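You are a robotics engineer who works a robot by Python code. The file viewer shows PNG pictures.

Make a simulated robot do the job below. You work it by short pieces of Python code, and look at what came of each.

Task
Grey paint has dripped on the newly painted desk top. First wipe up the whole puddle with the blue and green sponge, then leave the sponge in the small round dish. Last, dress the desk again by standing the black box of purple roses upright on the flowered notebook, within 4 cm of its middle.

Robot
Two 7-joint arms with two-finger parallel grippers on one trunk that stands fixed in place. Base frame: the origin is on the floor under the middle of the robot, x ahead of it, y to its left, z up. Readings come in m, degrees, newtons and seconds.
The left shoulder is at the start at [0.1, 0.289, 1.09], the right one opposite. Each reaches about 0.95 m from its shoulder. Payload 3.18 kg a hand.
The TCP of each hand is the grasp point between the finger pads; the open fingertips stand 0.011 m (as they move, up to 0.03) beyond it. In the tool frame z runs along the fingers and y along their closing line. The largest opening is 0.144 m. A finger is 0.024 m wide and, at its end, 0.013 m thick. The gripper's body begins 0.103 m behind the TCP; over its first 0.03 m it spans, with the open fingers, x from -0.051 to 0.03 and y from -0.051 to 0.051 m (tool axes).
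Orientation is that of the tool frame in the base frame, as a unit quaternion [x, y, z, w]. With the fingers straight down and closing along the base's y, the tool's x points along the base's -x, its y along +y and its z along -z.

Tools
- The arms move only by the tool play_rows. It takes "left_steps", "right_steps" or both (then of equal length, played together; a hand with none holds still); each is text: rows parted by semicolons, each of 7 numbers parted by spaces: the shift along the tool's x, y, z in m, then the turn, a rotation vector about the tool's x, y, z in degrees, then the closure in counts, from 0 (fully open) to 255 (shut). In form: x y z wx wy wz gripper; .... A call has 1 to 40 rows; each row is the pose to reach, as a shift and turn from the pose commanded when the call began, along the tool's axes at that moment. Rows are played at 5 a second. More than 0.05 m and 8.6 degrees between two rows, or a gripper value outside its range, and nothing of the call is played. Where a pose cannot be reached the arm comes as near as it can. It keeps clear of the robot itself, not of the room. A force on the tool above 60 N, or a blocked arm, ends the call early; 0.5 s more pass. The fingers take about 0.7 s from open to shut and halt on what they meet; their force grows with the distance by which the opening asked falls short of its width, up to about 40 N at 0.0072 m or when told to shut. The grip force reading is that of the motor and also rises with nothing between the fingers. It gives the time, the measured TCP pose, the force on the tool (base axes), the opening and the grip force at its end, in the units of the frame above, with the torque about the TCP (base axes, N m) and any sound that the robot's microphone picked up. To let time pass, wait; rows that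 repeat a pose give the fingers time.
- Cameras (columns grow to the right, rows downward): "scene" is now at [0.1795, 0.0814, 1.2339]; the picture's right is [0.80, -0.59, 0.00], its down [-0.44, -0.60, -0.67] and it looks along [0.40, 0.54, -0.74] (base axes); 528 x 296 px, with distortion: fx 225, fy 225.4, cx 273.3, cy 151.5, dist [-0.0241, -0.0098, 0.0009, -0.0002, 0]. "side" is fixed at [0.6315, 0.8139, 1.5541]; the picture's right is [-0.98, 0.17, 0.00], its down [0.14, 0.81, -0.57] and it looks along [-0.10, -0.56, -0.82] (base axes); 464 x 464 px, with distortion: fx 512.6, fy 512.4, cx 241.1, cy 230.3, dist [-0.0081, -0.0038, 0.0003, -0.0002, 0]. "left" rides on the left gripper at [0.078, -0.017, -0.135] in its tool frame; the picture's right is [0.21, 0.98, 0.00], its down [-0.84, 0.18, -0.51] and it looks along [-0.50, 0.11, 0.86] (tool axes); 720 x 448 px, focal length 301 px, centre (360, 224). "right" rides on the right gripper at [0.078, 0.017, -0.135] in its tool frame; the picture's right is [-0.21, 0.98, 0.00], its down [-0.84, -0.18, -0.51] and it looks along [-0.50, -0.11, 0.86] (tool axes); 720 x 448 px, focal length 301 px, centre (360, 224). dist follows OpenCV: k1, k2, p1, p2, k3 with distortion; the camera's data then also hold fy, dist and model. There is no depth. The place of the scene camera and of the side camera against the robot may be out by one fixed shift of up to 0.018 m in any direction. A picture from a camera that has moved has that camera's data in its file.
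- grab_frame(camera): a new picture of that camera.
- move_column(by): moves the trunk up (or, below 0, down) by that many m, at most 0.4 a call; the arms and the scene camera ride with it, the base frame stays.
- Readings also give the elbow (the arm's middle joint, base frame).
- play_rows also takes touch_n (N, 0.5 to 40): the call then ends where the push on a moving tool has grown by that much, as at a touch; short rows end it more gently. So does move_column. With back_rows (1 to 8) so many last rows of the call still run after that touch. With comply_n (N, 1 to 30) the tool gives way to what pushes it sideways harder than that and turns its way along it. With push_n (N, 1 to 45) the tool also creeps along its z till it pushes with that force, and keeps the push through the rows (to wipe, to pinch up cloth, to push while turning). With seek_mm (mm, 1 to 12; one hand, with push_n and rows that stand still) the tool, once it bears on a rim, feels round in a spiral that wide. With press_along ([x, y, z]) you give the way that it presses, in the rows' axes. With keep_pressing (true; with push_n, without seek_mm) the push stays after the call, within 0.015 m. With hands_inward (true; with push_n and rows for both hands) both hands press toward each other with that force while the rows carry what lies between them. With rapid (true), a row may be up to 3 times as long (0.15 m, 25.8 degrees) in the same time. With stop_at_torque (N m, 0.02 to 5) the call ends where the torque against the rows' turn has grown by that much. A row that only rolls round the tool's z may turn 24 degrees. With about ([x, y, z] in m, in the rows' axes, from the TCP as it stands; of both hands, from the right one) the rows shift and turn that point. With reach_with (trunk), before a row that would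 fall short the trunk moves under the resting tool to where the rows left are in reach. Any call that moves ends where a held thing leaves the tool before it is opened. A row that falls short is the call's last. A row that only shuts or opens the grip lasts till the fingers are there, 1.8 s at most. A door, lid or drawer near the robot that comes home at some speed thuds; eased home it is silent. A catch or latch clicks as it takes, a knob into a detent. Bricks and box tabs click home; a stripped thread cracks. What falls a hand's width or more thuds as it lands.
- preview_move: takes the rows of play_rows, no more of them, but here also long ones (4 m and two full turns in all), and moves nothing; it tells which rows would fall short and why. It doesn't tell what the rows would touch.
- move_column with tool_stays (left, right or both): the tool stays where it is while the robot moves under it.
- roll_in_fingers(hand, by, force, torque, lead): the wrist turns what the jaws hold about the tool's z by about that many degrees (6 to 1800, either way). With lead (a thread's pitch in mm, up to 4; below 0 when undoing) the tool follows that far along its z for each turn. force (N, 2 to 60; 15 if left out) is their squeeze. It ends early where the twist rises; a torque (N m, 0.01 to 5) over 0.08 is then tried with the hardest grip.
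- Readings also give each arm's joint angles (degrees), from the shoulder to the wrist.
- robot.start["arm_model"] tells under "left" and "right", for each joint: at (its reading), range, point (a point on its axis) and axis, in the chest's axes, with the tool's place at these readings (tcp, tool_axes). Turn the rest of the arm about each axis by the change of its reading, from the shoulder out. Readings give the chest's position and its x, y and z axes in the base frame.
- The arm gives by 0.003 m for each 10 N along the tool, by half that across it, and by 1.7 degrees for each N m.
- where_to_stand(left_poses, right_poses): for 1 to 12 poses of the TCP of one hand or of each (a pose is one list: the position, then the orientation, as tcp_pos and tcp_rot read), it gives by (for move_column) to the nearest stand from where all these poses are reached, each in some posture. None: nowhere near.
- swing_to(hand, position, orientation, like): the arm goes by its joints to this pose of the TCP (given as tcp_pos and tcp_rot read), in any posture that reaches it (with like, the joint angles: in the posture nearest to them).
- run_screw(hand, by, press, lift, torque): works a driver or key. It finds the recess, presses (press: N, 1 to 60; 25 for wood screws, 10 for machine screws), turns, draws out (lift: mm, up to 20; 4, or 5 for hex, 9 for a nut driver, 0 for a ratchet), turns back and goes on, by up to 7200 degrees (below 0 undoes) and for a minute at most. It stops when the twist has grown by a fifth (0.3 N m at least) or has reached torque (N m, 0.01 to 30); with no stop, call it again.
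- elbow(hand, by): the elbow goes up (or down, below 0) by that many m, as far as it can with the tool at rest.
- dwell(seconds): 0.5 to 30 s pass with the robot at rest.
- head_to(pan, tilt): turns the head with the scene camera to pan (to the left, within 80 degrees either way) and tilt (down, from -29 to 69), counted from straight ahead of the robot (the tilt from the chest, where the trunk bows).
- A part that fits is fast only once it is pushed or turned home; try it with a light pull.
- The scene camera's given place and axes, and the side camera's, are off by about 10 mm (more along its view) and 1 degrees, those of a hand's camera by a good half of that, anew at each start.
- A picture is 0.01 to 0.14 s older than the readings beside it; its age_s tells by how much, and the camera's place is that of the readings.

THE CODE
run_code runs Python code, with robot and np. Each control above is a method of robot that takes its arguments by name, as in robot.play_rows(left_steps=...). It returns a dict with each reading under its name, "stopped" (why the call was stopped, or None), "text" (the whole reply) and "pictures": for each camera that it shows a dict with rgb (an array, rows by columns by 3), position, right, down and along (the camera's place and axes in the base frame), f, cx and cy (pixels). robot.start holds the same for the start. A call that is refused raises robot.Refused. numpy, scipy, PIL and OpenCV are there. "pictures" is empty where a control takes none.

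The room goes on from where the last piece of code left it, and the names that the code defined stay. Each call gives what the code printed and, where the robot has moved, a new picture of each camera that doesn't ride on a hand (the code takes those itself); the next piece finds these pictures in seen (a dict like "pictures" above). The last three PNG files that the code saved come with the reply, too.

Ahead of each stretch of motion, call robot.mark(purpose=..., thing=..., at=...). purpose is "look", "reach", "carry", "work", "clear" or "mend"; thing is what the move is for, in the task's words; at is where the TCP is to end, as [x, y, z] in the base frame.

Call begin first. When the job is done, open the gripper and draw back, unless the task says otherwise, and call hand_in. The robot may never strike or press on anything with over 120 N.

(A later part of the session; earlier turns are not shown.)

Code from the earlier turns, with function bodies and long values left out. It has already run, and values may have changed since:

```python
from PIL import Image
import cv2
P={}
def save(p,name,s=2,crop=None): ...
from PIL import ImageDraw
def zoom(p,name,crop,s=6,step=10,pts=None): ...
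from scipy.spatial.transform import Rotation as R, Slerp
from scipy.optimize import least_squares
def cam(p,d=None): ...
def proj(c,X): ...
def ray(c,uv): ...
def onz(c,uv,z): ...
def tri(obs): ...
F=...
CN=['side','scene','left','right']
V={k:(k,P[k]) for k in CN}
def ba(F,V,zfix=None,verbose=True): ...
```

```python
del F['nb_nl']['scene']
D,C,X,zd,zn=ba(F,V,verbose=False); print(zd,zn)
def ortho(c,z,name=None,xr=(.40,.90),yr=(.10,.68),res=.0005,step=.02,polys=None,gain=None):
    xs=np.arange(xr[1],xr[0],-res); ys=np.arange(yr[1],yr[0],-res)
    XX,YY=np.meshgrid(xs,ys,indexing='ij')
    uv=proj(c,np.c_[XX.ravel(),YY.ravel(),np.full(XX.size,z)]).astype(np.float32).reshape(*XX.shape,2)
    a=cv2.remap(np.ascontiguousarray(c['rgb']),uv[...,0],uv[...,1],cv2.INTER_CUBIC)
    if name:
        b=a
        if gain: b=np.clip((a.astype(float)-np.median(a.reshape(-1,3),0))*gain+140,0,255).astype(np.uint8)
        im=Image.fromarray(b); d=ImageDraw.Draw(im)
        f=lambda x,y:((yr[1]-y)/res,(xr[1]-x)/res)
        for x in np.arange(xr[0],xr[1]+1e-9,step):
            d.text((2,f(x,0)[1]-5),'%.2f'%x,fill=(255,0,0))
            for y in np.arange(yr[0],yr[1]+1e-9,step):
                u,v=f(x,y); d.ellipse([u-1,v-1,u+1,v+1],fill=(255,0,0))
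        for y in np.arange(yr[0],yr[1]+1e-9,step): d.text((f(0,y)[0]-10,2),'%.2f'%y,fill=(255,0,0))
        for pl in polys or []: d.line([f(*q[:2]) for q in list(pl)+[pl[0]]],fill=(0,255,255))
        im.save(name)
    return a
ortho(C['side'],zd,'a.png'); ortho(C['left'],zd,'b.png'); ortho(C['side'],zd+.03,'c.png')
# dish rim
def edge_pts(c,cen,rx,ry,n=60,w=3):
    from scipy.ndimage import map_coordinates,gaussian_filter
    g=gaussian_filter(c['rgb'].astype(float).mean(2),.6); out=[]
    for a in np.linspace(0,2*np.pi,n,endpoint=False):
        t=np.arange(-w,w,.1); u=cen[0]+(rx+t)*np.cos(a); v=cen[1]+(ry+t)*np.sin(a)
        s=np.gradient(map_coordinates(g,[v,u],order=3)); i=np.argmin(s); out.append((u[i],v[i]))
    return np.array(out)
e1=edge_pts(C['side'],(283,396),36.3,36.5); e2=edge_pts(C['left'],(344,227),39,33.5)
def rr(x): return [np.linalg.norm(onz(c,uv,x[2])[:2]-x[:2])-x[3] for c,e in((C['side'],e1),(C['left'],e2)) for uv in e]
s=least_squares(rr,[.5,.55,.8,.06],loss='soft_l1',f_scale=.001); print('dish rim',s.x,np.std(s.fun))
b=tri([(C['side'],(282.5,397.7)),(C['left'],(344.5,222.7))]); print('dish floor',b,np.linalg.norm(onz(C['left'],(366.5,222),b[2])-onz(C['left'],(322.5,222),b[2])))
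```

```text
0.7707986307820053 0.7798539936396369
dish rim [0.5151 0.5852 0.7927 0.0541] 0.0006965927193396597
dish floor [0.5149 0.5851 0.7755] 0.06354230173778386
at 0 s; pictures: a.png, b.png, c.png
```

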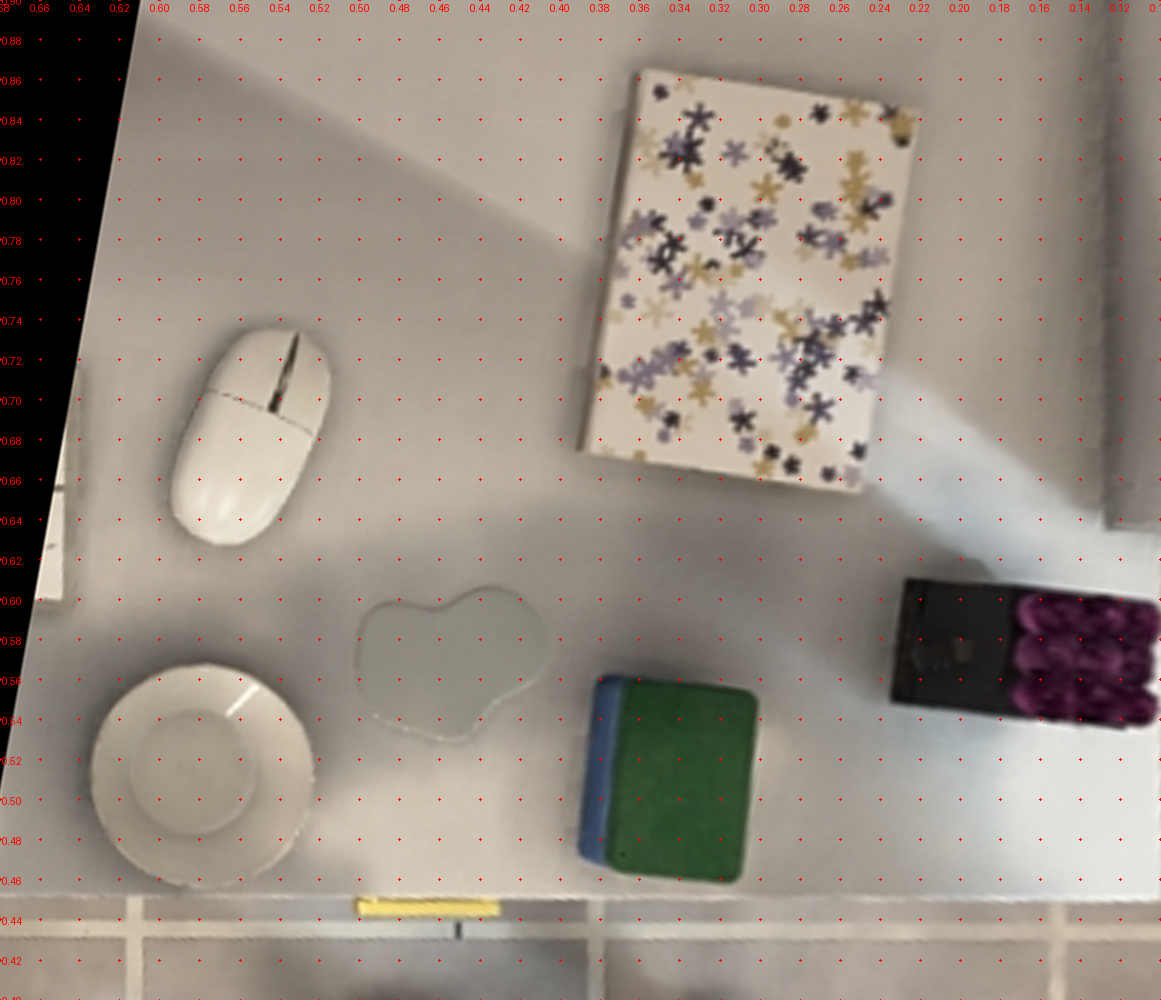

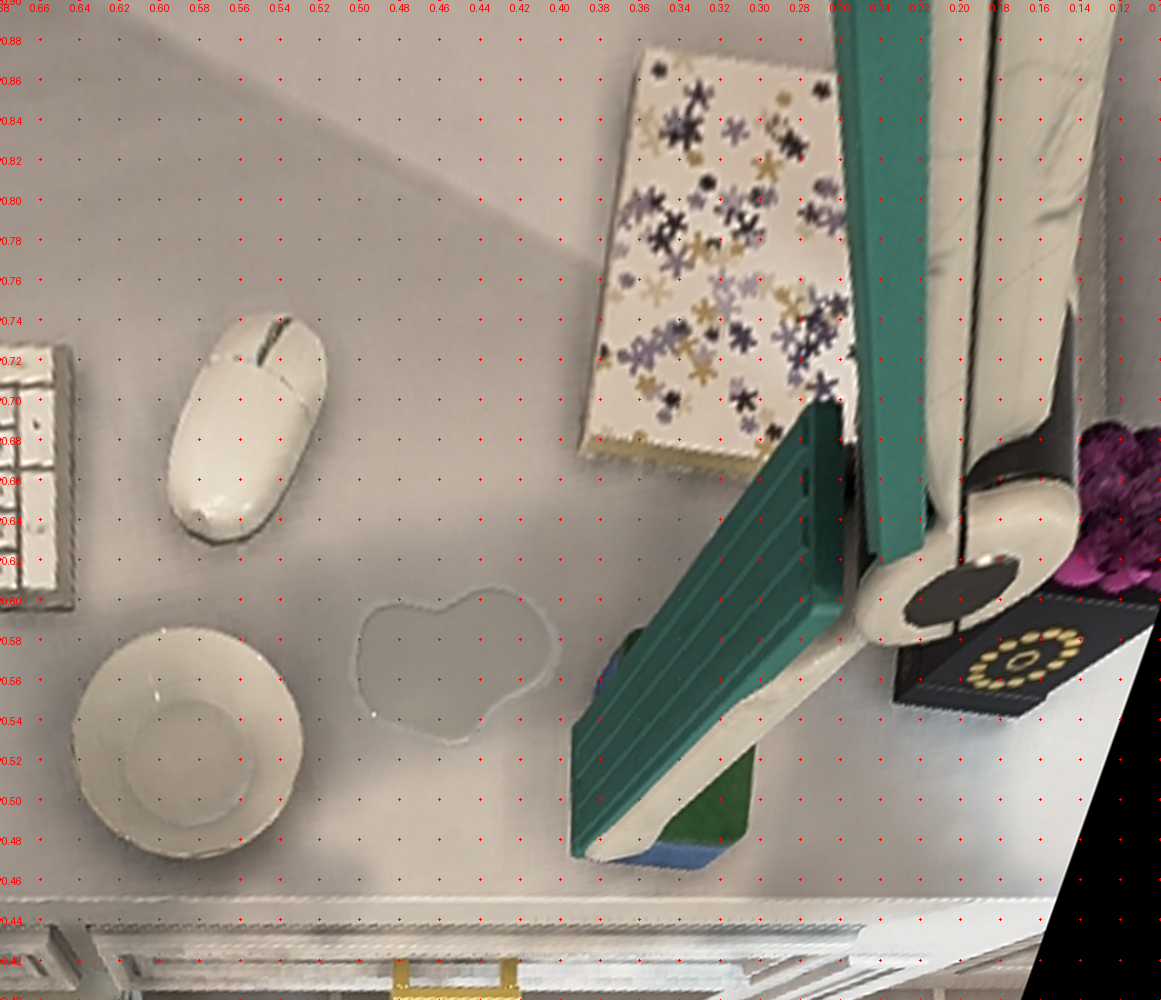

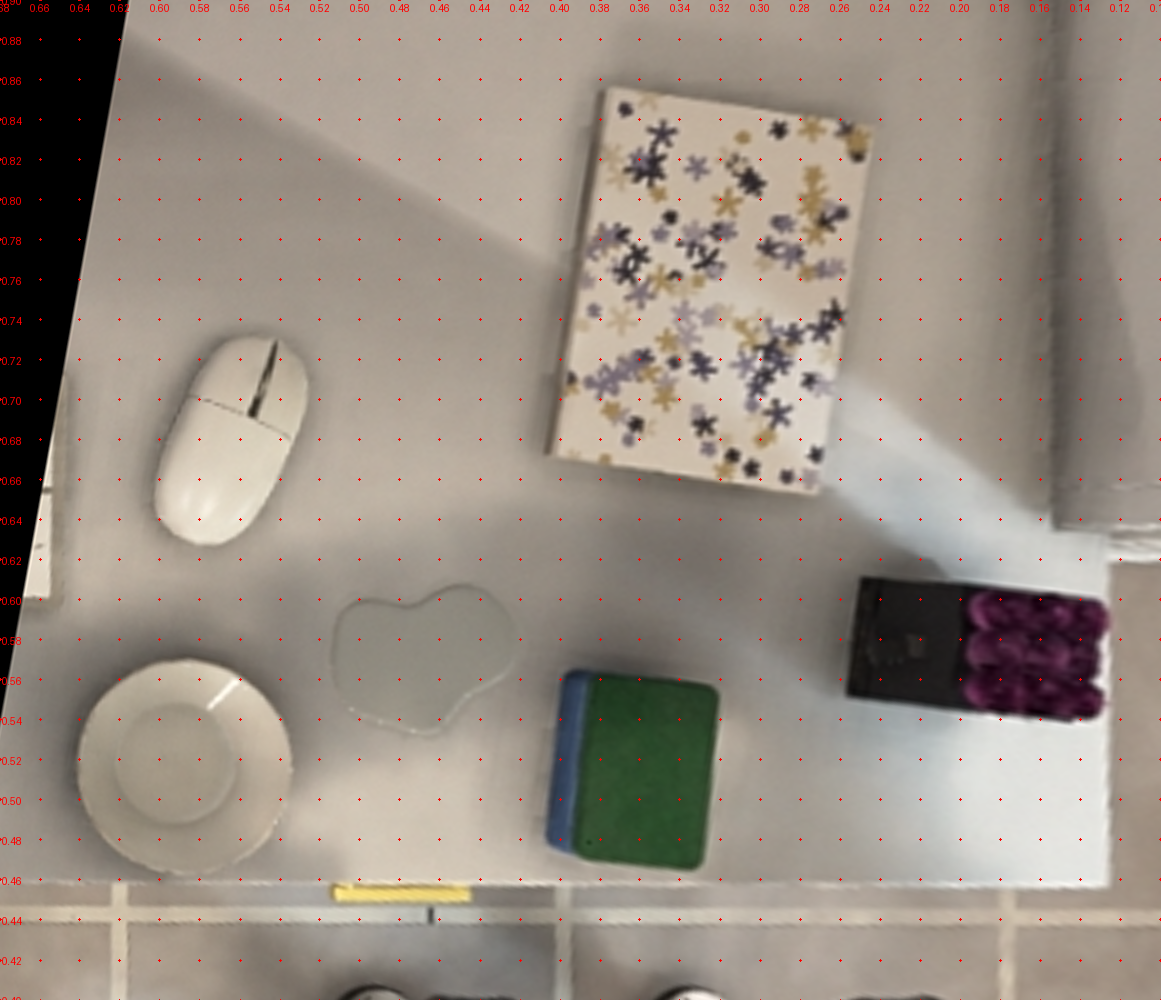

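```python
def boxpts(cx,cy,z0,L,W,H,yaw):
    Rz=R.from_euler('z',yaw,degrees=True).as_matrix()
    return np.array([[cx,cy,z0]+Rz@[a*L/2,b*W/2,h] for h in(0,H) for a,b in((1,1),(1,-1),(-1,-1),(-1,1))])
def overlay(c,boxes,s=5,m=15,size=560):
    uv=[proj(c,b) for b in boxes]; al=np.vstack(uv)
    x0,y0=np.floor(al.min(0)-m).astype(int); x1,y1=np.ceil(al.max(0)+m).astype(int)
    w=max(x1-x0,y1-y0); s=size/w
    im=Image.fromarray(c['rgb']).crop((x0,y0,x0+w,y0+w)).resize((size,size),Image.BICUBIC); d=ImageDraw.Draw(im)
    for u in uv:
        q=(u-[x0,y0]+.5)*s
        for i in range(4):
            for a,b in((i,(i+1)%4),(4+i,4+(i+1)%4),(i,i+4)): d.line([tuple(q[a]),tuple(q[b])],fill=(255,255,0))
    return np.array(im)
sp=boxpts(.5135,.355,zd,.094,.064,.030,-6)
bx=boxpts(.576,.1995,zd,.062,.062,.067,-7)
for nm,b in(('a.png',sp),('b.png',bx)):
    t=[overlay(C[k],[b]) for k in CN]; Image.fromarray(np.vstack([np.hstack(t[:2]),np.hstack(t[2:])])).save(nm)
DOWN=R.from_quat([0,1,0,0])
def rot(yaw): return R.from_euler('z',yaw,degrees=True)*DOWN
last=robot.start
def pose(r=None):
    r=r or last; return np.array(r['left_tcp_pos']),R.from_quat(r['left_tcp_rot'])
def torows(ps,rs,gs,base=None):
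    p0,R0=base or pose(); out=[]
    for p,r,g in zip(ps,rs,gs):
        d=R0.inv().apply(np.array(p)-p0); w=(R0.inv()*r).as_rotvec(degrees=True)
        out.append('%.4f %.4f %.4f %.2f %.2f %.2f %d'%(*d,*w,round(g)))
    return '; '.join(out)
def path(wps,Rend,g0,g1,n,base=None,cut=.03):
    # rounded polyline, smooth start and end
    p0,R0=base or pose(); W=[p0]+[np.array(w,float) for w in wps]; pts=[W[0]]
    for a,b,c in zip(W,W[1:],W[2:]):
        la,lc=np.linalg.norm(a-b),np.linalg.norm(c-b)
        s=b+(a-b)/la*min(cut,la/2); e=b+(c-b)/lc*min(cut,lc/2)
        pts+=[(1-t)**2*s+2*t*(1-t)*b+t*t*e for t in np.linspace(0,1,15)]
    pts=np.array(pts+[W[-1]]); L=np.r_[0,np.cumsum(np.linalg.norm(np.diff(pts,axis=0),axis=1))]
    t=np.arange(1,n+1)/n; u=t*t*(3-2*t)
    ps=np.c_[[np.interp(u*L[-1],L,pts[:,i]) for i in range(3)]].T
    sl=Slerp([0,1],R.concatenate([R0,Rend]))
    return list(ps),[sl(x) for x in u],list(g0+(g1-g0)*u)
def show(r):
    print({k:(np.round(r[k],4).tolist() if not isinstance(r[k],(str,type(None))) else r[k]) for k in r if k in('stopped','t','chest position') or k.startswith('left')})
rows=torows(*path([[.505,.368,.95],[.5135,.355,.89]],rot(-6),0,75,12))
print(robot.preview_move(left_steps=rows)['text'])
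q=list(rot(-6).as_quat())
print(robot.where_to_stand(left_poses=[[.5135,.355,.81]+q,[.568,.49,.81]+q,[.515,.585,.83]+q,[.576,.2,.83]+q,[.758,.309,.84]+q,[.758,.309,.89]+q])['text'])
```

```text
left hand would fall short: row 4, 5, 6, 7, 8, 9, 10, 11, 12 (row 4: the arm would meet the robot's body; short by 0.032 m and 1.0 degrees; another posture of the arm reaches the last pose; with reach_with the robot looks for a place from which the rows are in reach)
by: -0.1
at 0 s; pictures: scene, side, a.png, b.png
```

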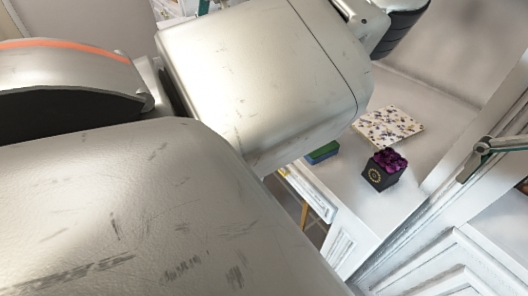

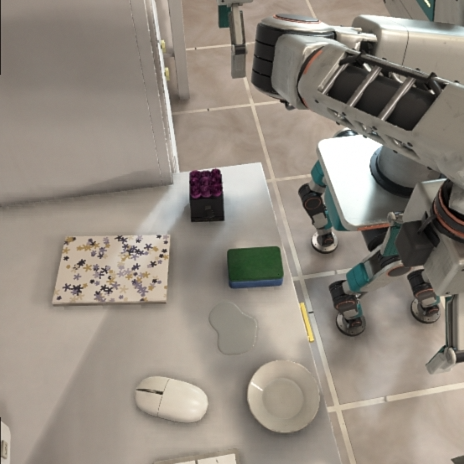

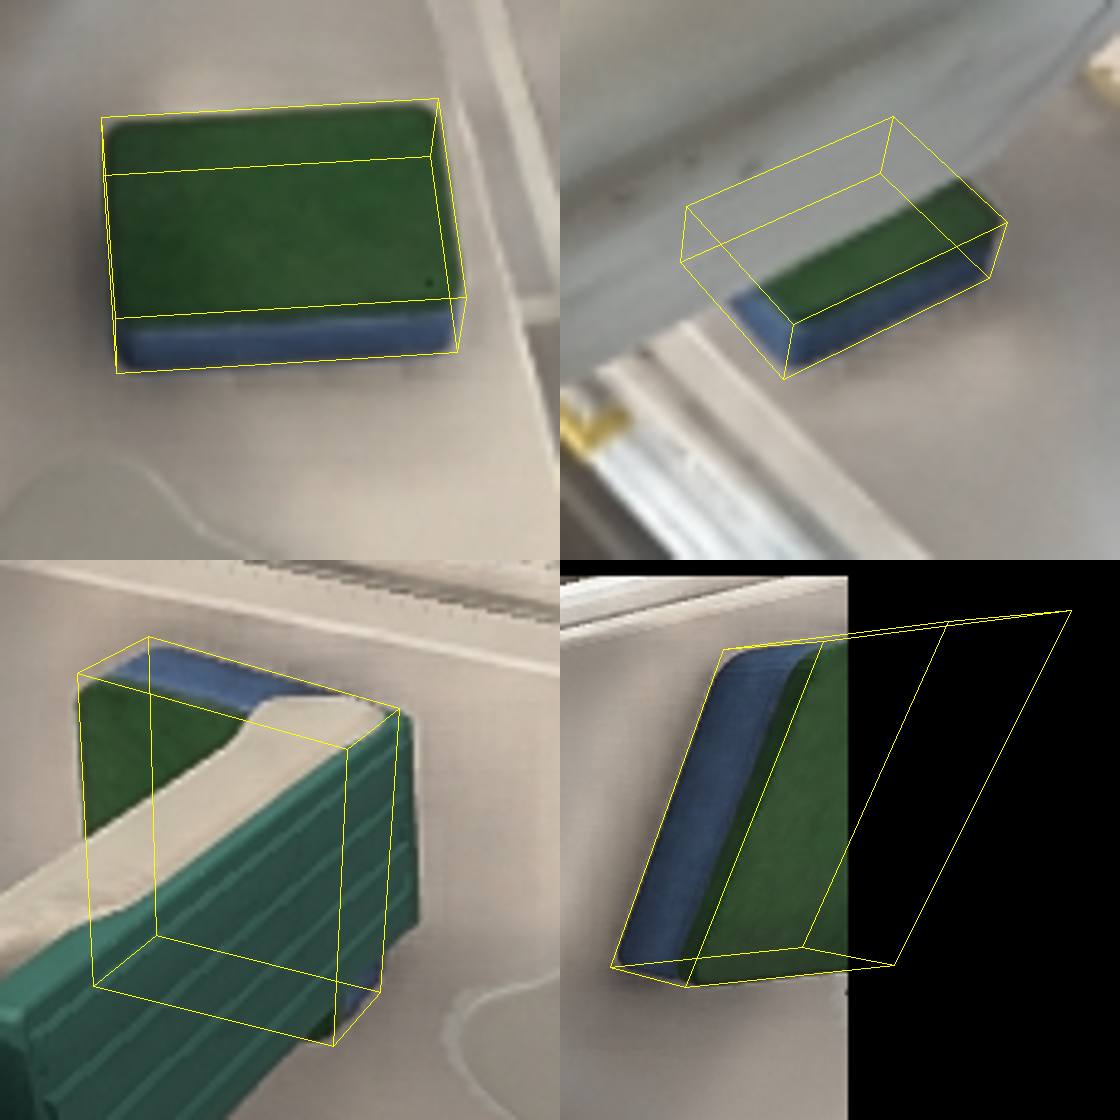

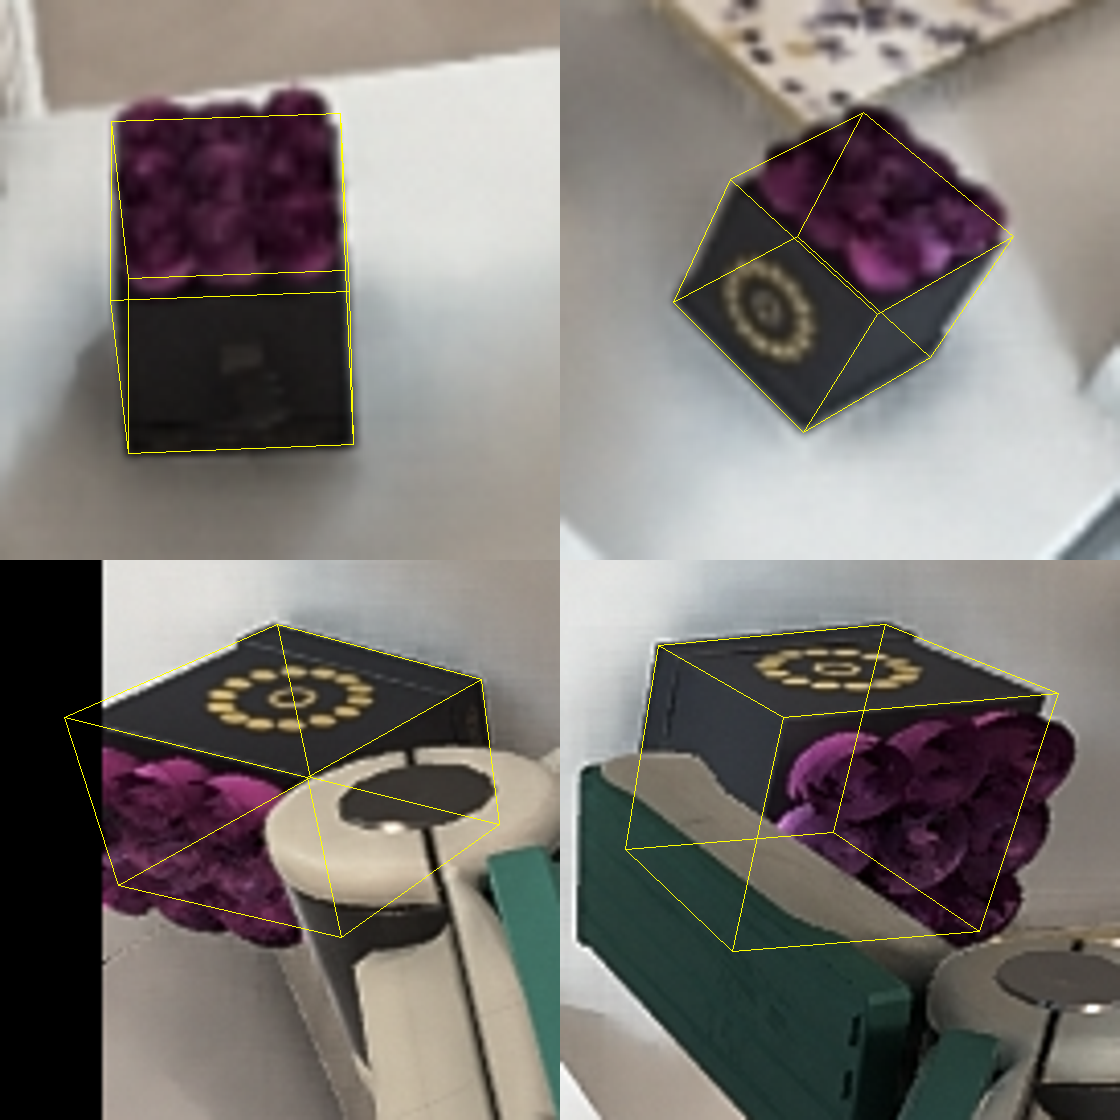

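```python
AM=robot.start['arm_model']
def fk(q,hand='left',r=None):
    r=r or last; m=AM[hand]; Rm=np.eye(3); t=np.zeros(3); pts=[]
    for i in range(7):
        p=np.array(m['point'][i]); a=np.array(m['axis'][i]); a=a/np.linalg.norm(a)
        pts.append(Rm@p+t)
        Ri=cv2.Rodrigues(a*np.radians(q[i]-m['at'][i]))[0]
        t=Rm@(p-Ri@p)+t; Rm=Rm@Ri
    pts.append(Rm@np.array(m['tcp'])+t); T=Rm@np.array(m['tool_axes']).T
    Rc=np.array(r['chest axes']).T; pc=np.array(r['chest position'])
    return np.array(pts)@Rc.T+pc, Rc@T
print(fk(last['left_joint angles']))
lim=np.array(AM['left']['range'])
def ik(p,Rt,q0,w=1e-5,r=None):
    Rt=Rt.as_matrix()
    def f(q):
        P_,T=fk(q,r=r); return np.r_[P_[-1]-p,.3*cv2.Rodrigues(T@Rt.T)[0].ravel(),w*(q-q0)]
    s=least_squares(f,np.clip(q0,lim[:,0]+.1,lim[:,1]-.1),bounds=(lim[:,0],lim[:,1]),x_scale=50,max_nfev=60)
    return s.x,np.linalg.norm(s.fun[:6])
rng=np.random.default_rng(0)
for nm,p in(('above sponge',[.5135,.355,.89]),('box',[.576,.2,.83]),('nb',[.758,.309,.84])):
    S=[]
    for i in range(60):
        q,e=ik(np.array(p),rot(-6),rng.uniform(lim[:,0],lim[:,1]))
        if e<1e-3: S.append(q)
    print(nm,len(S))
    for q in sorted(S,key=lambda q:(q[5]>0,q[2])): print(np.round(q),np.round(fk(q)[0][3],2))
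```

```text
(array([[0.1004, 0.2146, 1.0891],
       [0.1005, 0.2876, 1.0891],
       [0.2079, 0.2744, 1.1032],
       [0.4605, 0.2721, 1.1494],
       [0.4515, 0.3745, 1.1939],
       [0.3713, 0.5747, 1.2692],
       [0.3713, 0.5748, 1.2142],
       [0.3713, 0.5751, 1.0182]]), array([[-1.    ,  0.0019, -0.0001],
       [ 0.0018,  1.    ,  0.0014],
       [ 0.0001,  0.0015, -1.    ]]))
above sponge 23
[ 154.   52. -145.  117.  135.  -80.   63.] [0.27 0.56 1.26]
[ 105.   64.  -82.  117.  135. -120.   88.] [0.29 0.6  1.1 ]
[ 104.   64.  -81.  117.  135. -121.   88.] [0.29 0.6  1.09]
[  97.   63.  -73.  117.  137. -126.   91.] [0.29 0.6  1.08]
[  96.   63.  -71.  117.  137. -127.   92.] [0.29 0.6  1.07]
[  91.   62.  -66.  117.  138. -131.   95.] [0.29 0.6  1.06]
[  80.   59.  -52.  117.  144. -144.  104.] [0.3  0.59 1.02]
[  71.   54.  -40.  117.  157. -164.  120.] [0.31 0.57 0.99]
[-15. 147.  13. 117. 146. -57.  42.] [0.28 0.48 1.35]
[-16. 143.  17. 117. 143. -62.  47.] [0.27 0.5  1.33]
[-27. 127.  37. 117. 134. -82.  64.] [0.27 0.57 1.25]
[ -59.  116.   78.  117.  133. -109.   81.] [0.28 0.6  1.14]
[ 155.   51. -147.  117.  -90.   79. -163.] [0.27 0.56 1.26]
[ 150.   55. -139.  117.  -96.   85. -163.] [0.27 0.57 1.24]
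[ 137.   61. -122.  117. -107.   98. -165.] [0.28 0.59 1.18]
[ 111.   64.  -90.  117. -123.  116. -172.] [0.29 0.6  1.11]
[  82.   60.  -54.  117. -147.  141.  172.] [0.3  0.59 1.03]
[  79.   59.  -51.  117. -152.  145.  169.] [0.3  0.59 1.02]
[  76.   57.  -47.  117. -157.  150.  164.] [0.3  0.58 1.01]
[  74.   56.  -43.  117. -164.  157.  159.] [0.3  0.58 1.  ]
[  74.   56.  -43.  117. -164.  157.  159.] [0.3  0.58 1.  ]
[ -15.  147.   13.  117.  -64.   57. -169.] [0.28 0.48 1.35]
[ -27.  127.   37.  117.  -93.   82. -163.] [0.27 0.57 1.25]
box 20
[  96.   38.  -81.  103.  124. -118.   98.] [0.4  0.49 1.05]
[  91.   37.  -74.  103.  125. -125.  101.] [0.4  0.48 1.03]
[  89.   37.  -72.  103.  125. -127.  103.] [0.4  0.48 1.02]
[  87.   36.  -69.  103.  126. -130.  104.] [0.4  0.48 1.01]
[  83.   35.  -64.  103.  127. -136.  108.] [0.4  0.47 0.99]
[  74.   30.  -51.  103.  136. -158.  122.] [0.39 0.45 0.94]
[-53. 147.  58. 103. 128. -80.  79.] [0.4  0.46 1.2 ]
[-53. 147.  58. 103. 128. -80.  79.] [0.4  0.46 1.2 ]
[-53. 147.  58. 103. 128. -80.  79.] [0.4  0.46 1.2 ]
[-53. 147.  58. 103. 128. -80.  79.] [0.4  0.46 1.2 ]
[-53. 147.  58. 103. 128. -80.  79.] [0.4  0.46 1.2 ]
[ 138.   25. -138.  103.  -80.   65. -147.] [0.39 0.42 1.26]
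[ 129.   32. -125.  103.  -94.   77. -147.] [0.4  0.46 1.21]
[ 128.   33. -123.  103.  -96.   79. -147.] [0.4  0.46 1.2 ]
[ 119.   36. -111.  103. -107.   90. -149.] [0.4  0.48 1.16]
[  90.   37.  -73.  103. -143.  125. -166.] [0.4  0.48 1.02]
[ -53.  147.   58.  103.  -97.   81. -147.] [0.4  0.46 1.2 ]
[ -53.  147.   58.  103.  -97.   81. -147.] [0.4  0.46 1.2 ]
[ -53.  147.   58.  103.  -97.   81. -147.] [0.4  0.46 1.2 ]
[ -53.  147.   58.  103.  -98.   81. -147.] [0.4  0.46 1.2 ]
nb 26
[ 121.   20. -135.   52.  153.  -87.   38.] [0.44 0.39 1.17]
[ 114.   25. -114.   52.  139.  -96.   46.] [0.44 0.41 1.14]
[ 109.   26. -102.   52.  132. -103.   51.] [0.44 0.42 1.11]
[ 102.   26.  -85.   52.  123. -113.   56.] [0.44 0.42 1.08]
[  98.   26.  -74.   52.  118. -119.   59.] [0.44 0.42 1.06]
[  82.   14.  -27.   52.   94. -149.   67.] [0.44 0.36 0.98]
[  79.    1.    2.   51.   69. -160.   62.] [0.44 0.3  0.97]
[  86.  -15.   42.   51.    7. -141.   27.] [0.45 0.21 1.  ]
[  89.  -17.   50.   51.   -5. -135.   21.] [0.45 0.2  1.01]
[  93.  -20.   63.   51.  -23. -126.   12.] [0.45 0.19 1.04]
[ 102.  -23.   84.   51.  -48. -113.    3.] [0.45 0.18 1.08]
[ 124.   17. -145.   51.  -65.   82.  166.] [0.44 0.38 1.19]
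[ 124.   17. -144.   51.  -66.   83.  166.] [0.44 0.38 1.19]
[  93.   24.  -64.   51. -156.  126.  153.] [0.44 0.41 1.04]
[  91.   23.  -57.   51. -164.  130.  149.] [0.44 0.41 1.03]
[ 84.  16. -33.  51. 161. 145. 131.] [0.44 0.37 0.99]
[ 80.   6.  -8.  51. 122. 158. 108.] [0.44 0.32 0.97]
[ 80.  -1.   6.  51. 104. 159.  99.] [0.44 0.29 0.97]
[ 87. -16.  46.  51.  77. 138.  99.] [0.45 0.21 1.01]
[ 99. -22.  77.  51.  61. 118. 106.] [0.45 0.18 1.06]
[100. -22.  80.  51.  59. 115. 107.] [0.45 0.18 1.07]
[104. -23.  89.  51.  55. 110. 110.] [0.45 0.18 1.09]
[109. -22. 100.  51.  49. 104. 113.] [0.45 0.18 1.11]
[117. -20. 121.  51.  36.  93. 121.] [0.45 0.19 1.15]
[120. -17. 131.  51.  28.  88. 125.] [0.45 0.2  1.17]
[123. -15. 139.  51.  22.  84. 129.] [0.45 0.22 1.18]
at 0 s; pictures: none, as the robot has not moved
```

```python
q=list(rot(-6).as_quat())
for p in ([.5135,.355,.9],[.5135,.355,.81],[.568,.49,.81],[.515,.585,.83],[.576,.2,.83],[.576,.2,.9],[.758,.309,.84],[.758,.309,.89]):
    print(p,robot.where_to_stand(left_poses=[p+q])['text'], np.round(ik(np.array(p),rot(-6),np.array([100,63,-76,117,137,-124,90.]))[0]))
q0=np.array(last['left_joint angles'])
q1,e=ik(np.array([.5135,.355,.92]),rot(-6),np.array([104,63,-80,117,137,-124,90.]));print(q1,e)
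for t in np.linspace(0,1,11):
    P_,T=fk(q0+(q1-q0)*t); print(round(t,1),'elbow',np.round(P_[3],2),'wrist',np.round(P_[5],2),'tcp',np.round(P_[-1],2),'z',np.round(T[:,2],2))
```

```text
[0.5135, 0.355, 0.9] by: 0.0 [ 101.   64.  -76.  116.  138. -125.   91.]
[0.5135, 0.355, 0.81] by: 0.0 [  90.   64.  -78.  117.  121. -113.   83.]
[0.568, 0.49, 0.81] by: 0.0 [  88.   69.  -73.   97.  121. -112.   58.]
[0.515, 0.585, 0.83] by: 0.0 [  91.   82.  -76.   97.  124. -111.   45.]
[0.576, 0.2, 0.83] by: 0.0 [  99.   39.  -84.  103.  124. -114.   96.]
[0.576, 0.2, 0.9] by: 0.0 [ 107.   38.  -84.  103.  135. -120.  100.]
[0.758, 0.309, 0.84] by: -0.1 [  99.   26.  -78.   52.  120. -117.   58.]
[0.758, 0.309, 0.89] by: -0.1 [ 103.   25.  -76.   51.  124. -124.   61.]
[ 106.2511   63.3757  -79.108   115.6733  141.2592 -126.3081   91.7033] 8.705010306867069e-07
0.0 elbow [0.46 0.27 1.15] wrist [0.37 0.57 1.27] tcp [0.37 0.58 1.02] z [-0.  0. -1.]
0.1 elbow [0.46 0.31 1.15] wrist [0.33 0.56 1.34] tcp [0.4  0.66 1.12] z [ 0.28  0.38 -0.88]
0.2 elbow [0.45 0.35 1.15] wrist [0.29 0.53 1.39] tcp [0.41 0.7  1.25] z [ 0.45  0.68 -0.58]
0.3 elbow [0.45 0.39 1.15] wrist [0.28 0.48 1.43] tcp [0.42 0.68 1.38] z [ 0.57  0.8  -0.2 ]
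0.4 elbow [0.43 0.42 1.15] wrist [0.28 0.42 1.45] tcp [0.45 0.61 1.48] z [0.68 0.73 0.11]
0.5 elbow [0.42 0.46 1.15] wrist [0.31 0.37 1.46] tcp [0.51 0.5  1.52] z [0.81 0.53 0.24]
0.6 elbow [0.4  0.49 1.14] wrist [0.35 0.33 1.43] tcp [0.59 0.41 1.47] z [0.94 0.31 0.14]
0.7 elbow [0.38 0.52 1.13] wrist [0.4  0.31 1.39] tcp [0.65 0.34 1.35] z [ 0.97  0.16 -0.16]
0.8 elbow [0.35 0.55 1.12] wrist [0.45 0.3  1.33] tcp [0.66 0.33 1.19] z [ 0.83  0.09 -0.55]
0.9 elbow [0.32 0.57 1.11] wrist [0.49 0.32 1.26] tcp [0.61 0.34 1.04] z [ 0.48  0.07 -0.87]
1.0 elbow [0.29 0.6  1.1 ] wrist [0.51 0.36 1.17] tcp [0.51 0.36 0.92] z [ 0. -0. -1.]
at 0 s; pictures: scene, side
```

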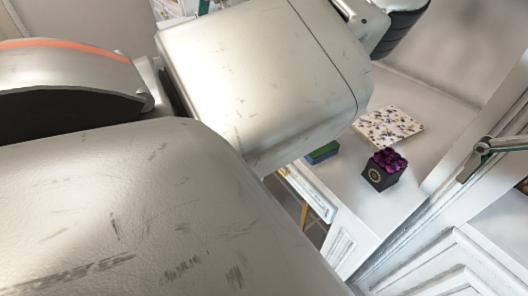

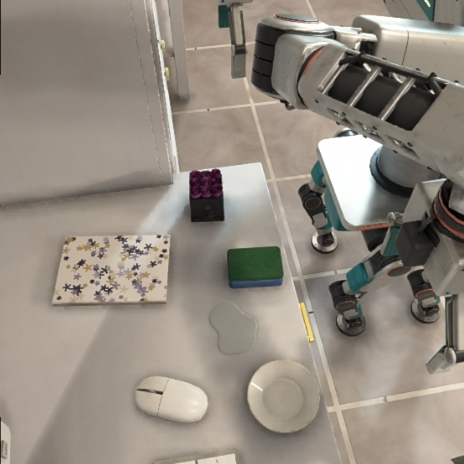

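```python
robot.mark(purpose='reach',thing='blue and green sponge',at=[.5135,.3555,.811])
try:
    last=robot.swing_to(hand='left',position=[.5135,.3555,.93],orientation=q,like=[106,63,-79,116,141,-126,92]); print(last['text'])
except robot.Refused as e: print('refused',e)
def grab(c):
    p=robot.grab_frame(camera=c)['pictures'][c]; k=cam(p,D[c]); k['raw']=p; return k
L1=grab('left'); save(L1,'a.png',2)
Image.fromarray(overlay(L1,[sp],size=900,m=40)).save('b.png')
```

```text
t: 8.8
left_tcp_pos: [0.5135, 0.3558, 0.9298]
left_tcp_rot: [0.051, 0.999, 0.0, 0.001]
left_ft_force: [-0.5, -0.5, -0.2]
left_moment: [0.02, 0.0, 0.0]
left_opening: 0.1437
left_grip_force: 0.1
left_joint angles: [108.1, 63.2, -80.1, 115.3, 142.5, -126.7, 92.1]
left_elbow: [0.2914, 0.5992, 1.1074]
right_tcp_pos: [0.4956, 0.0029, 0.9864]
right_tcp_rot: [0.003, 1.0, 0.0, -0.001]
right_ft_force: [0.0, 0.1, -0.5]
right_moment: [-0.02, 0.02, 0.04]
right_opening: 0.1435
right_grip_force: 0.1
right_joint angles: [122.3, 11.4, -87.8, 96.6, -109.2, 114.6, -131.5]
right_elbow: [0.4444, -0.3304, 1.2056]
trunk travel left (down, up): [-0.174, 0.196]
chest position: [0.0815, 0.0007, 1.0938]
chest axes: [[0.9707, 0.0, -0.2402], [0.0, 1.0, 0.0], [0.2402, 0.0, 0.9707]]
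head pan, tilt: [53.6, 47.8]
at 9 s; pictures: scene, side, a.png, b.png
```

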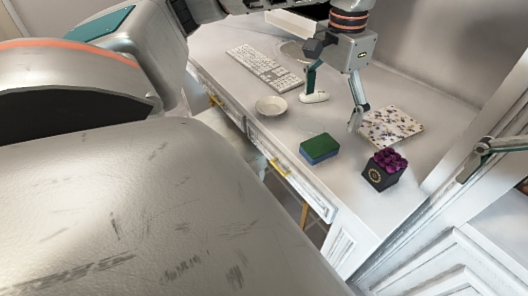

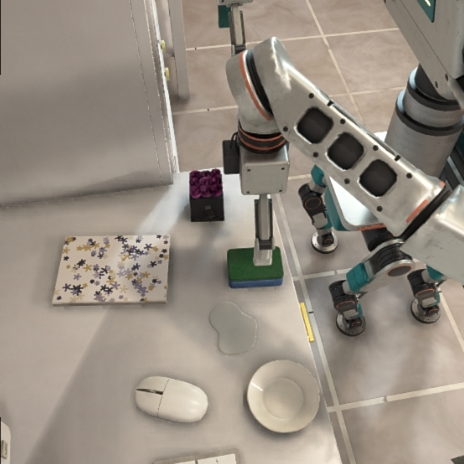

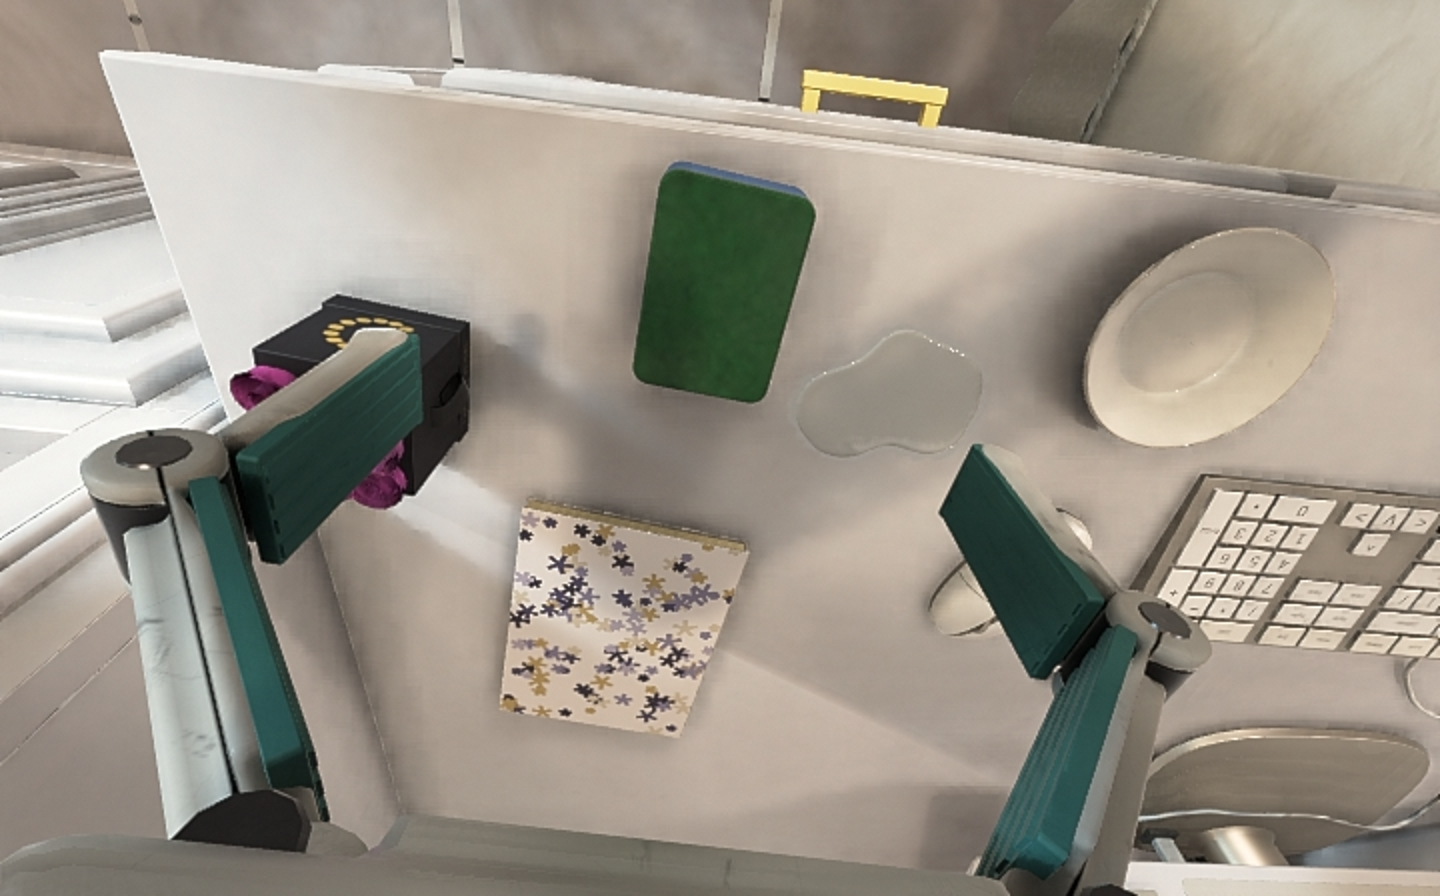

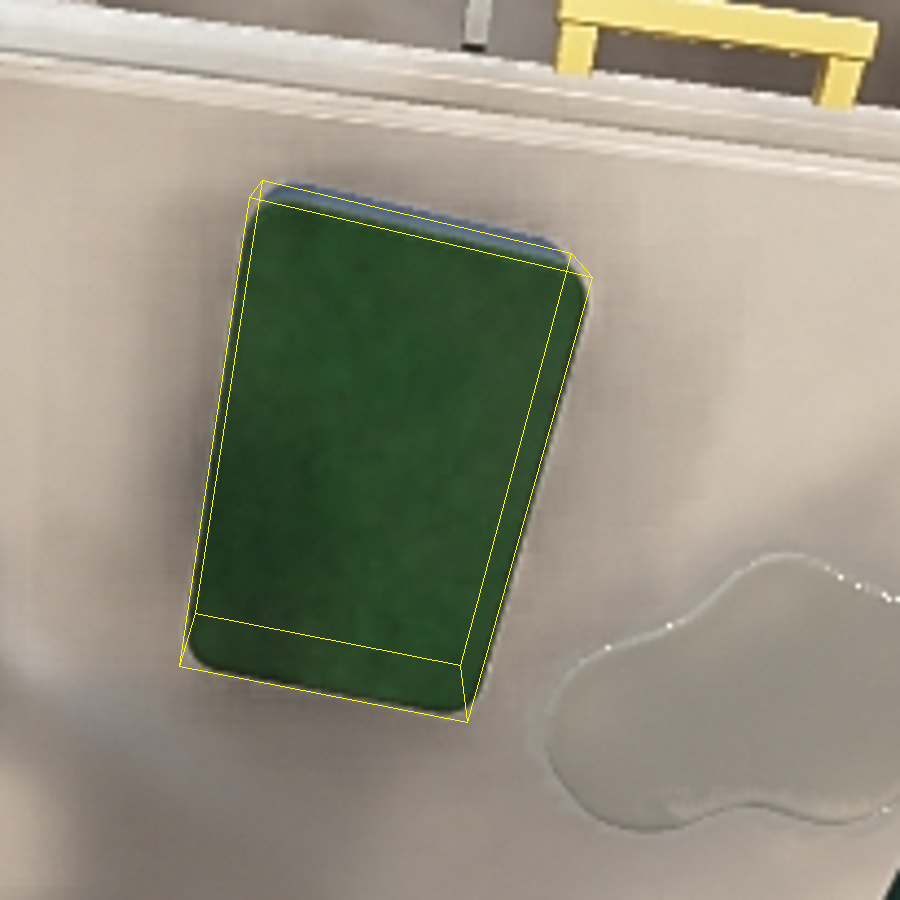

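```python
S0=grab('scene'); SI0=grab('side')
rows=torows(*path([[.513,.355,.811]],rot(-6),0,100,8))
print(robot.preview_move(left_steps=rows)['text'])
last=robot.play_rows(left_steps=rows); show(last)
L2=grab('left'); save(L2,'a.png',2)
S1=grab('scene'); zoom(S1,'b.png',(250,70,400,190),8)
R1=grab('right'); save(R1,'c.png',2)
```

```text
every row is in reach
{'stopped': None, 't': 11.0, 'left_tcp_pos': [0.5123, 0.3533, 0.8107], 'left_tcp_rot': [0.055, 0.998, 0.001, -0.002], 'left_ft_force': [0.1, -0.1, 0.3], 'left_moment': [-0.01, 0.0, 0.02], 'left_opening': 0.0869, 'left_grip_force': 0.1, 'left_joint angles': [91.3, 63.9, -79.7, 116.8, 121.5, -112.1, 82.5], 'left_elbow': [0.2846, 0.6015, 1.053], "left joints allow a turn about the tool's z of": [280.0, -90.0], 'chest position': [0.0812, 0.0007, 1.0939]}
at 11 s; pictures: scene, side, a.png, b.png, c.png
```

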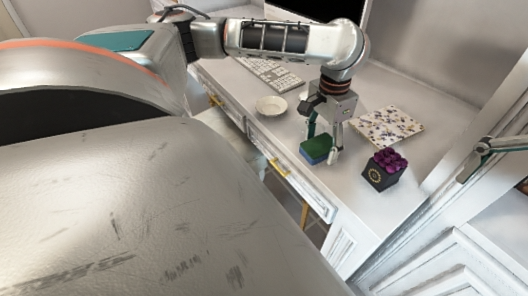

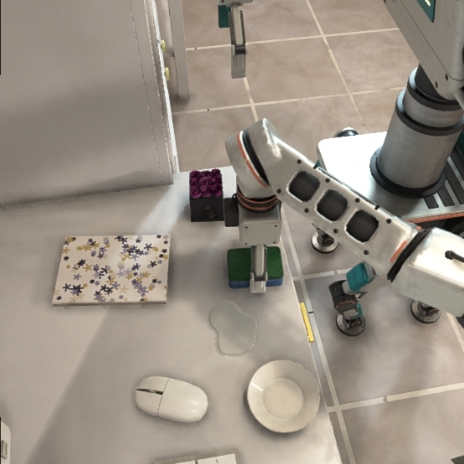

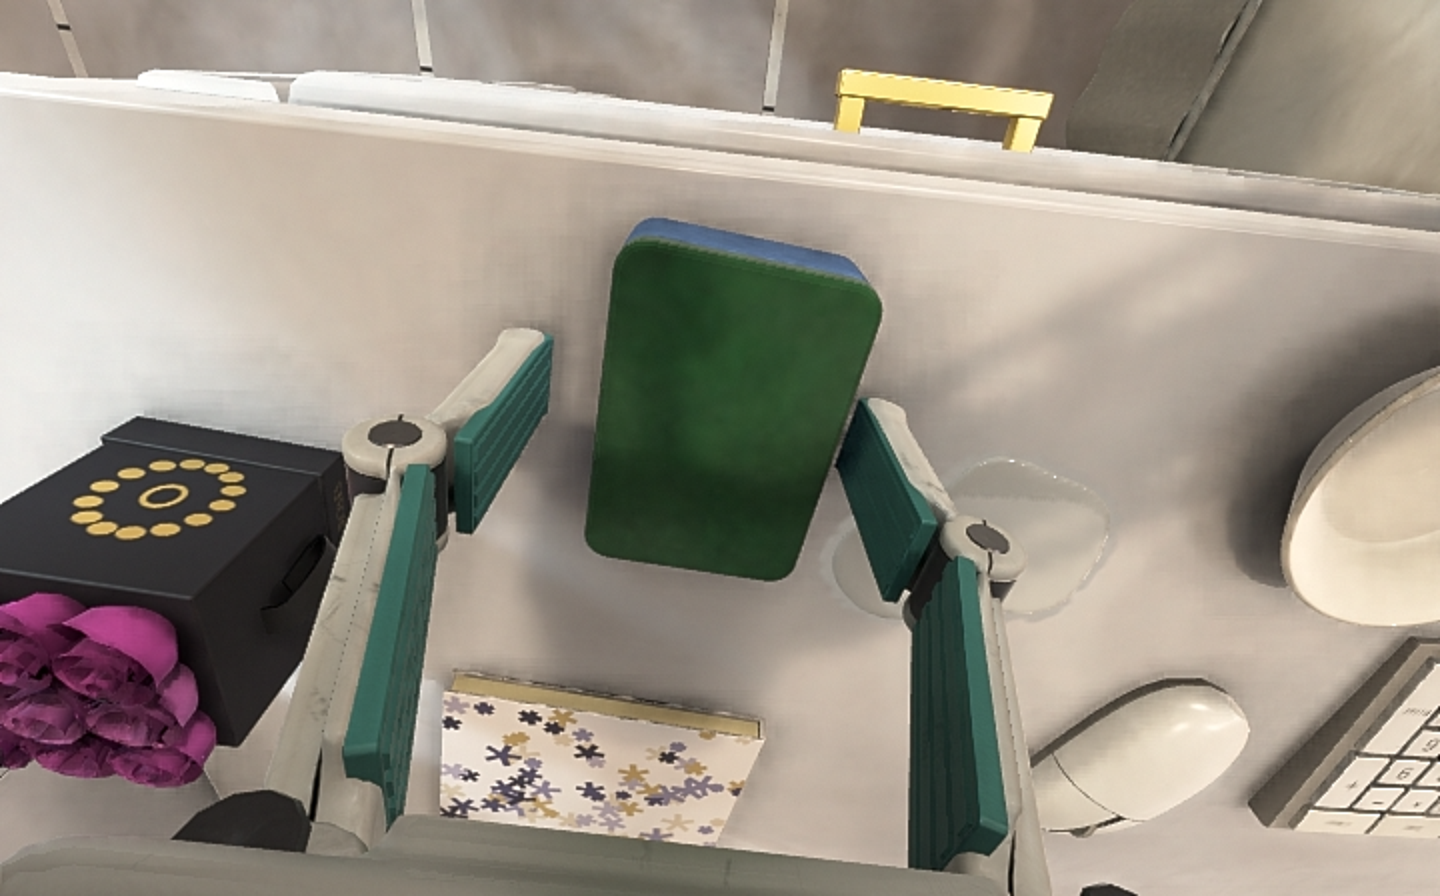

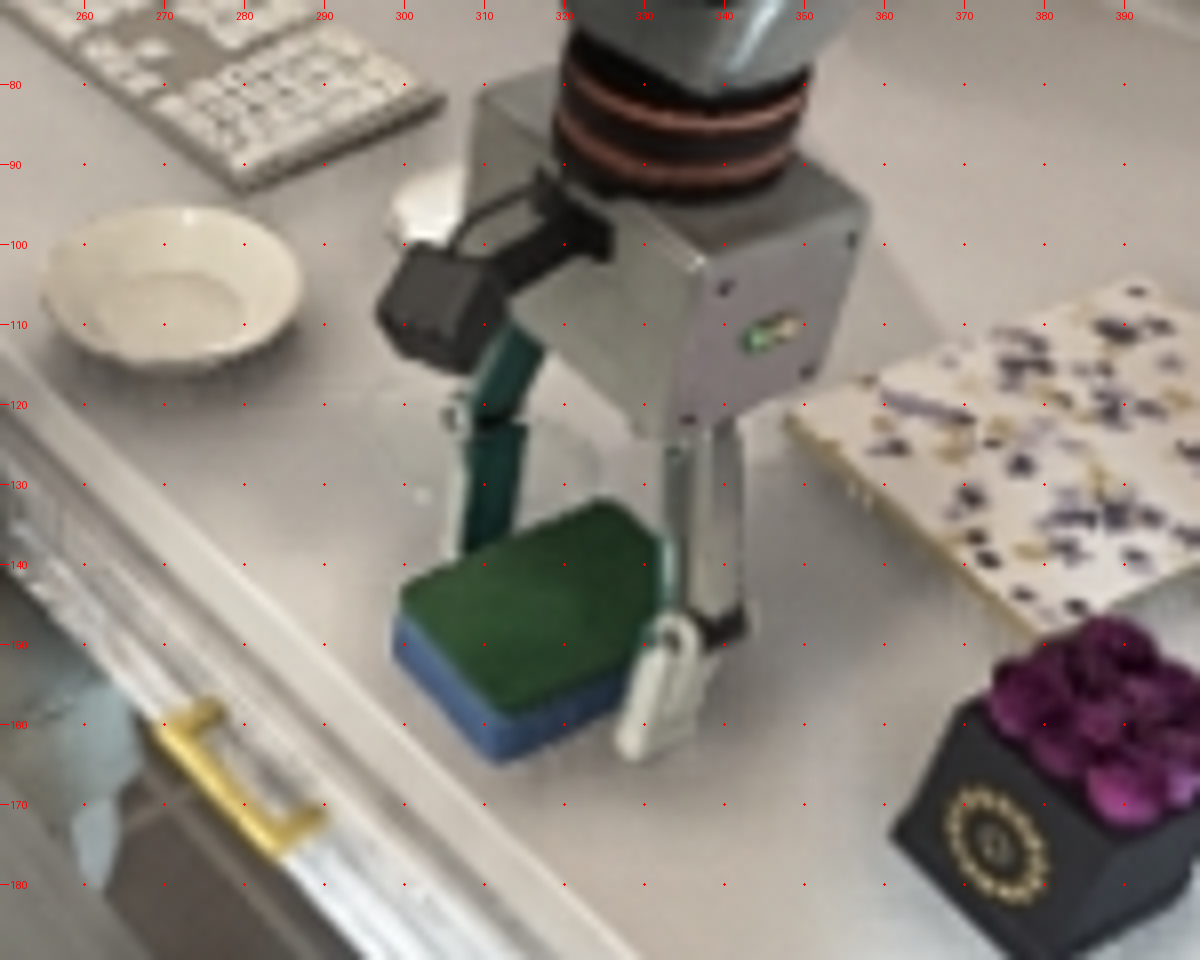

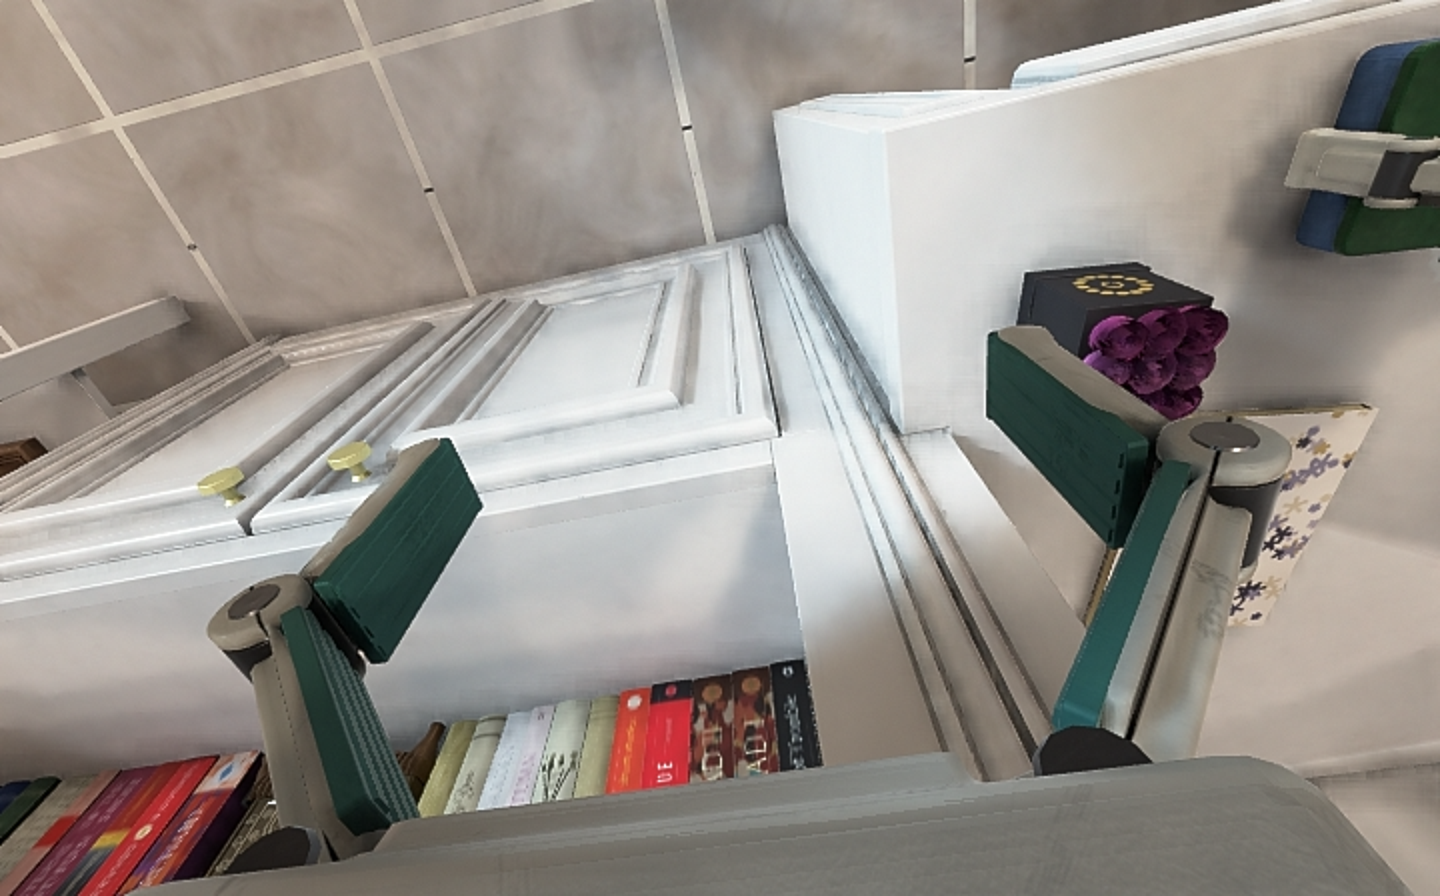

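```python
last=robot.play_rows(left_steps='0 0.002 0 0 0 0 130; 0 0.002 0 0 0 0 152'); show(last)
L3=grab('left'); save(L3,'a.png',2)
R1=grab('right'); zoom(R1,'b.png',(600,0,720,150),7)
S1=grab('scene'); zoom(S1,'c.png',(280,110,360,180),12)
```

```text
{'stopped': None, 't': 11.9, 'left_tcp_pos': [0.5148, 0.3572, 0.8108], 'left_tcp_rot': [0.055, 0.998, 0.001, -0.002], 'left_ft_force': [-0.7, 0.4, 1.5], 'left_moment': [-0.01, 0.02, 0.0], 'left_opening': 0.0585, 'left_grip_force': 3.6, 'left_joint angles': [91.4, 64.0, -79.6, 116.6, 121.7, -112.2, 82.3], 'left_elbow': [0.284, 0.6025, 1.0534], "left joints allow a turn about the tool's z of": [280.0, -90.0], 'chest position': [0.0811, 0.0007, 1.0939]}
at 12 s; pictures: scene, side, a.png, b.png, c.png
```

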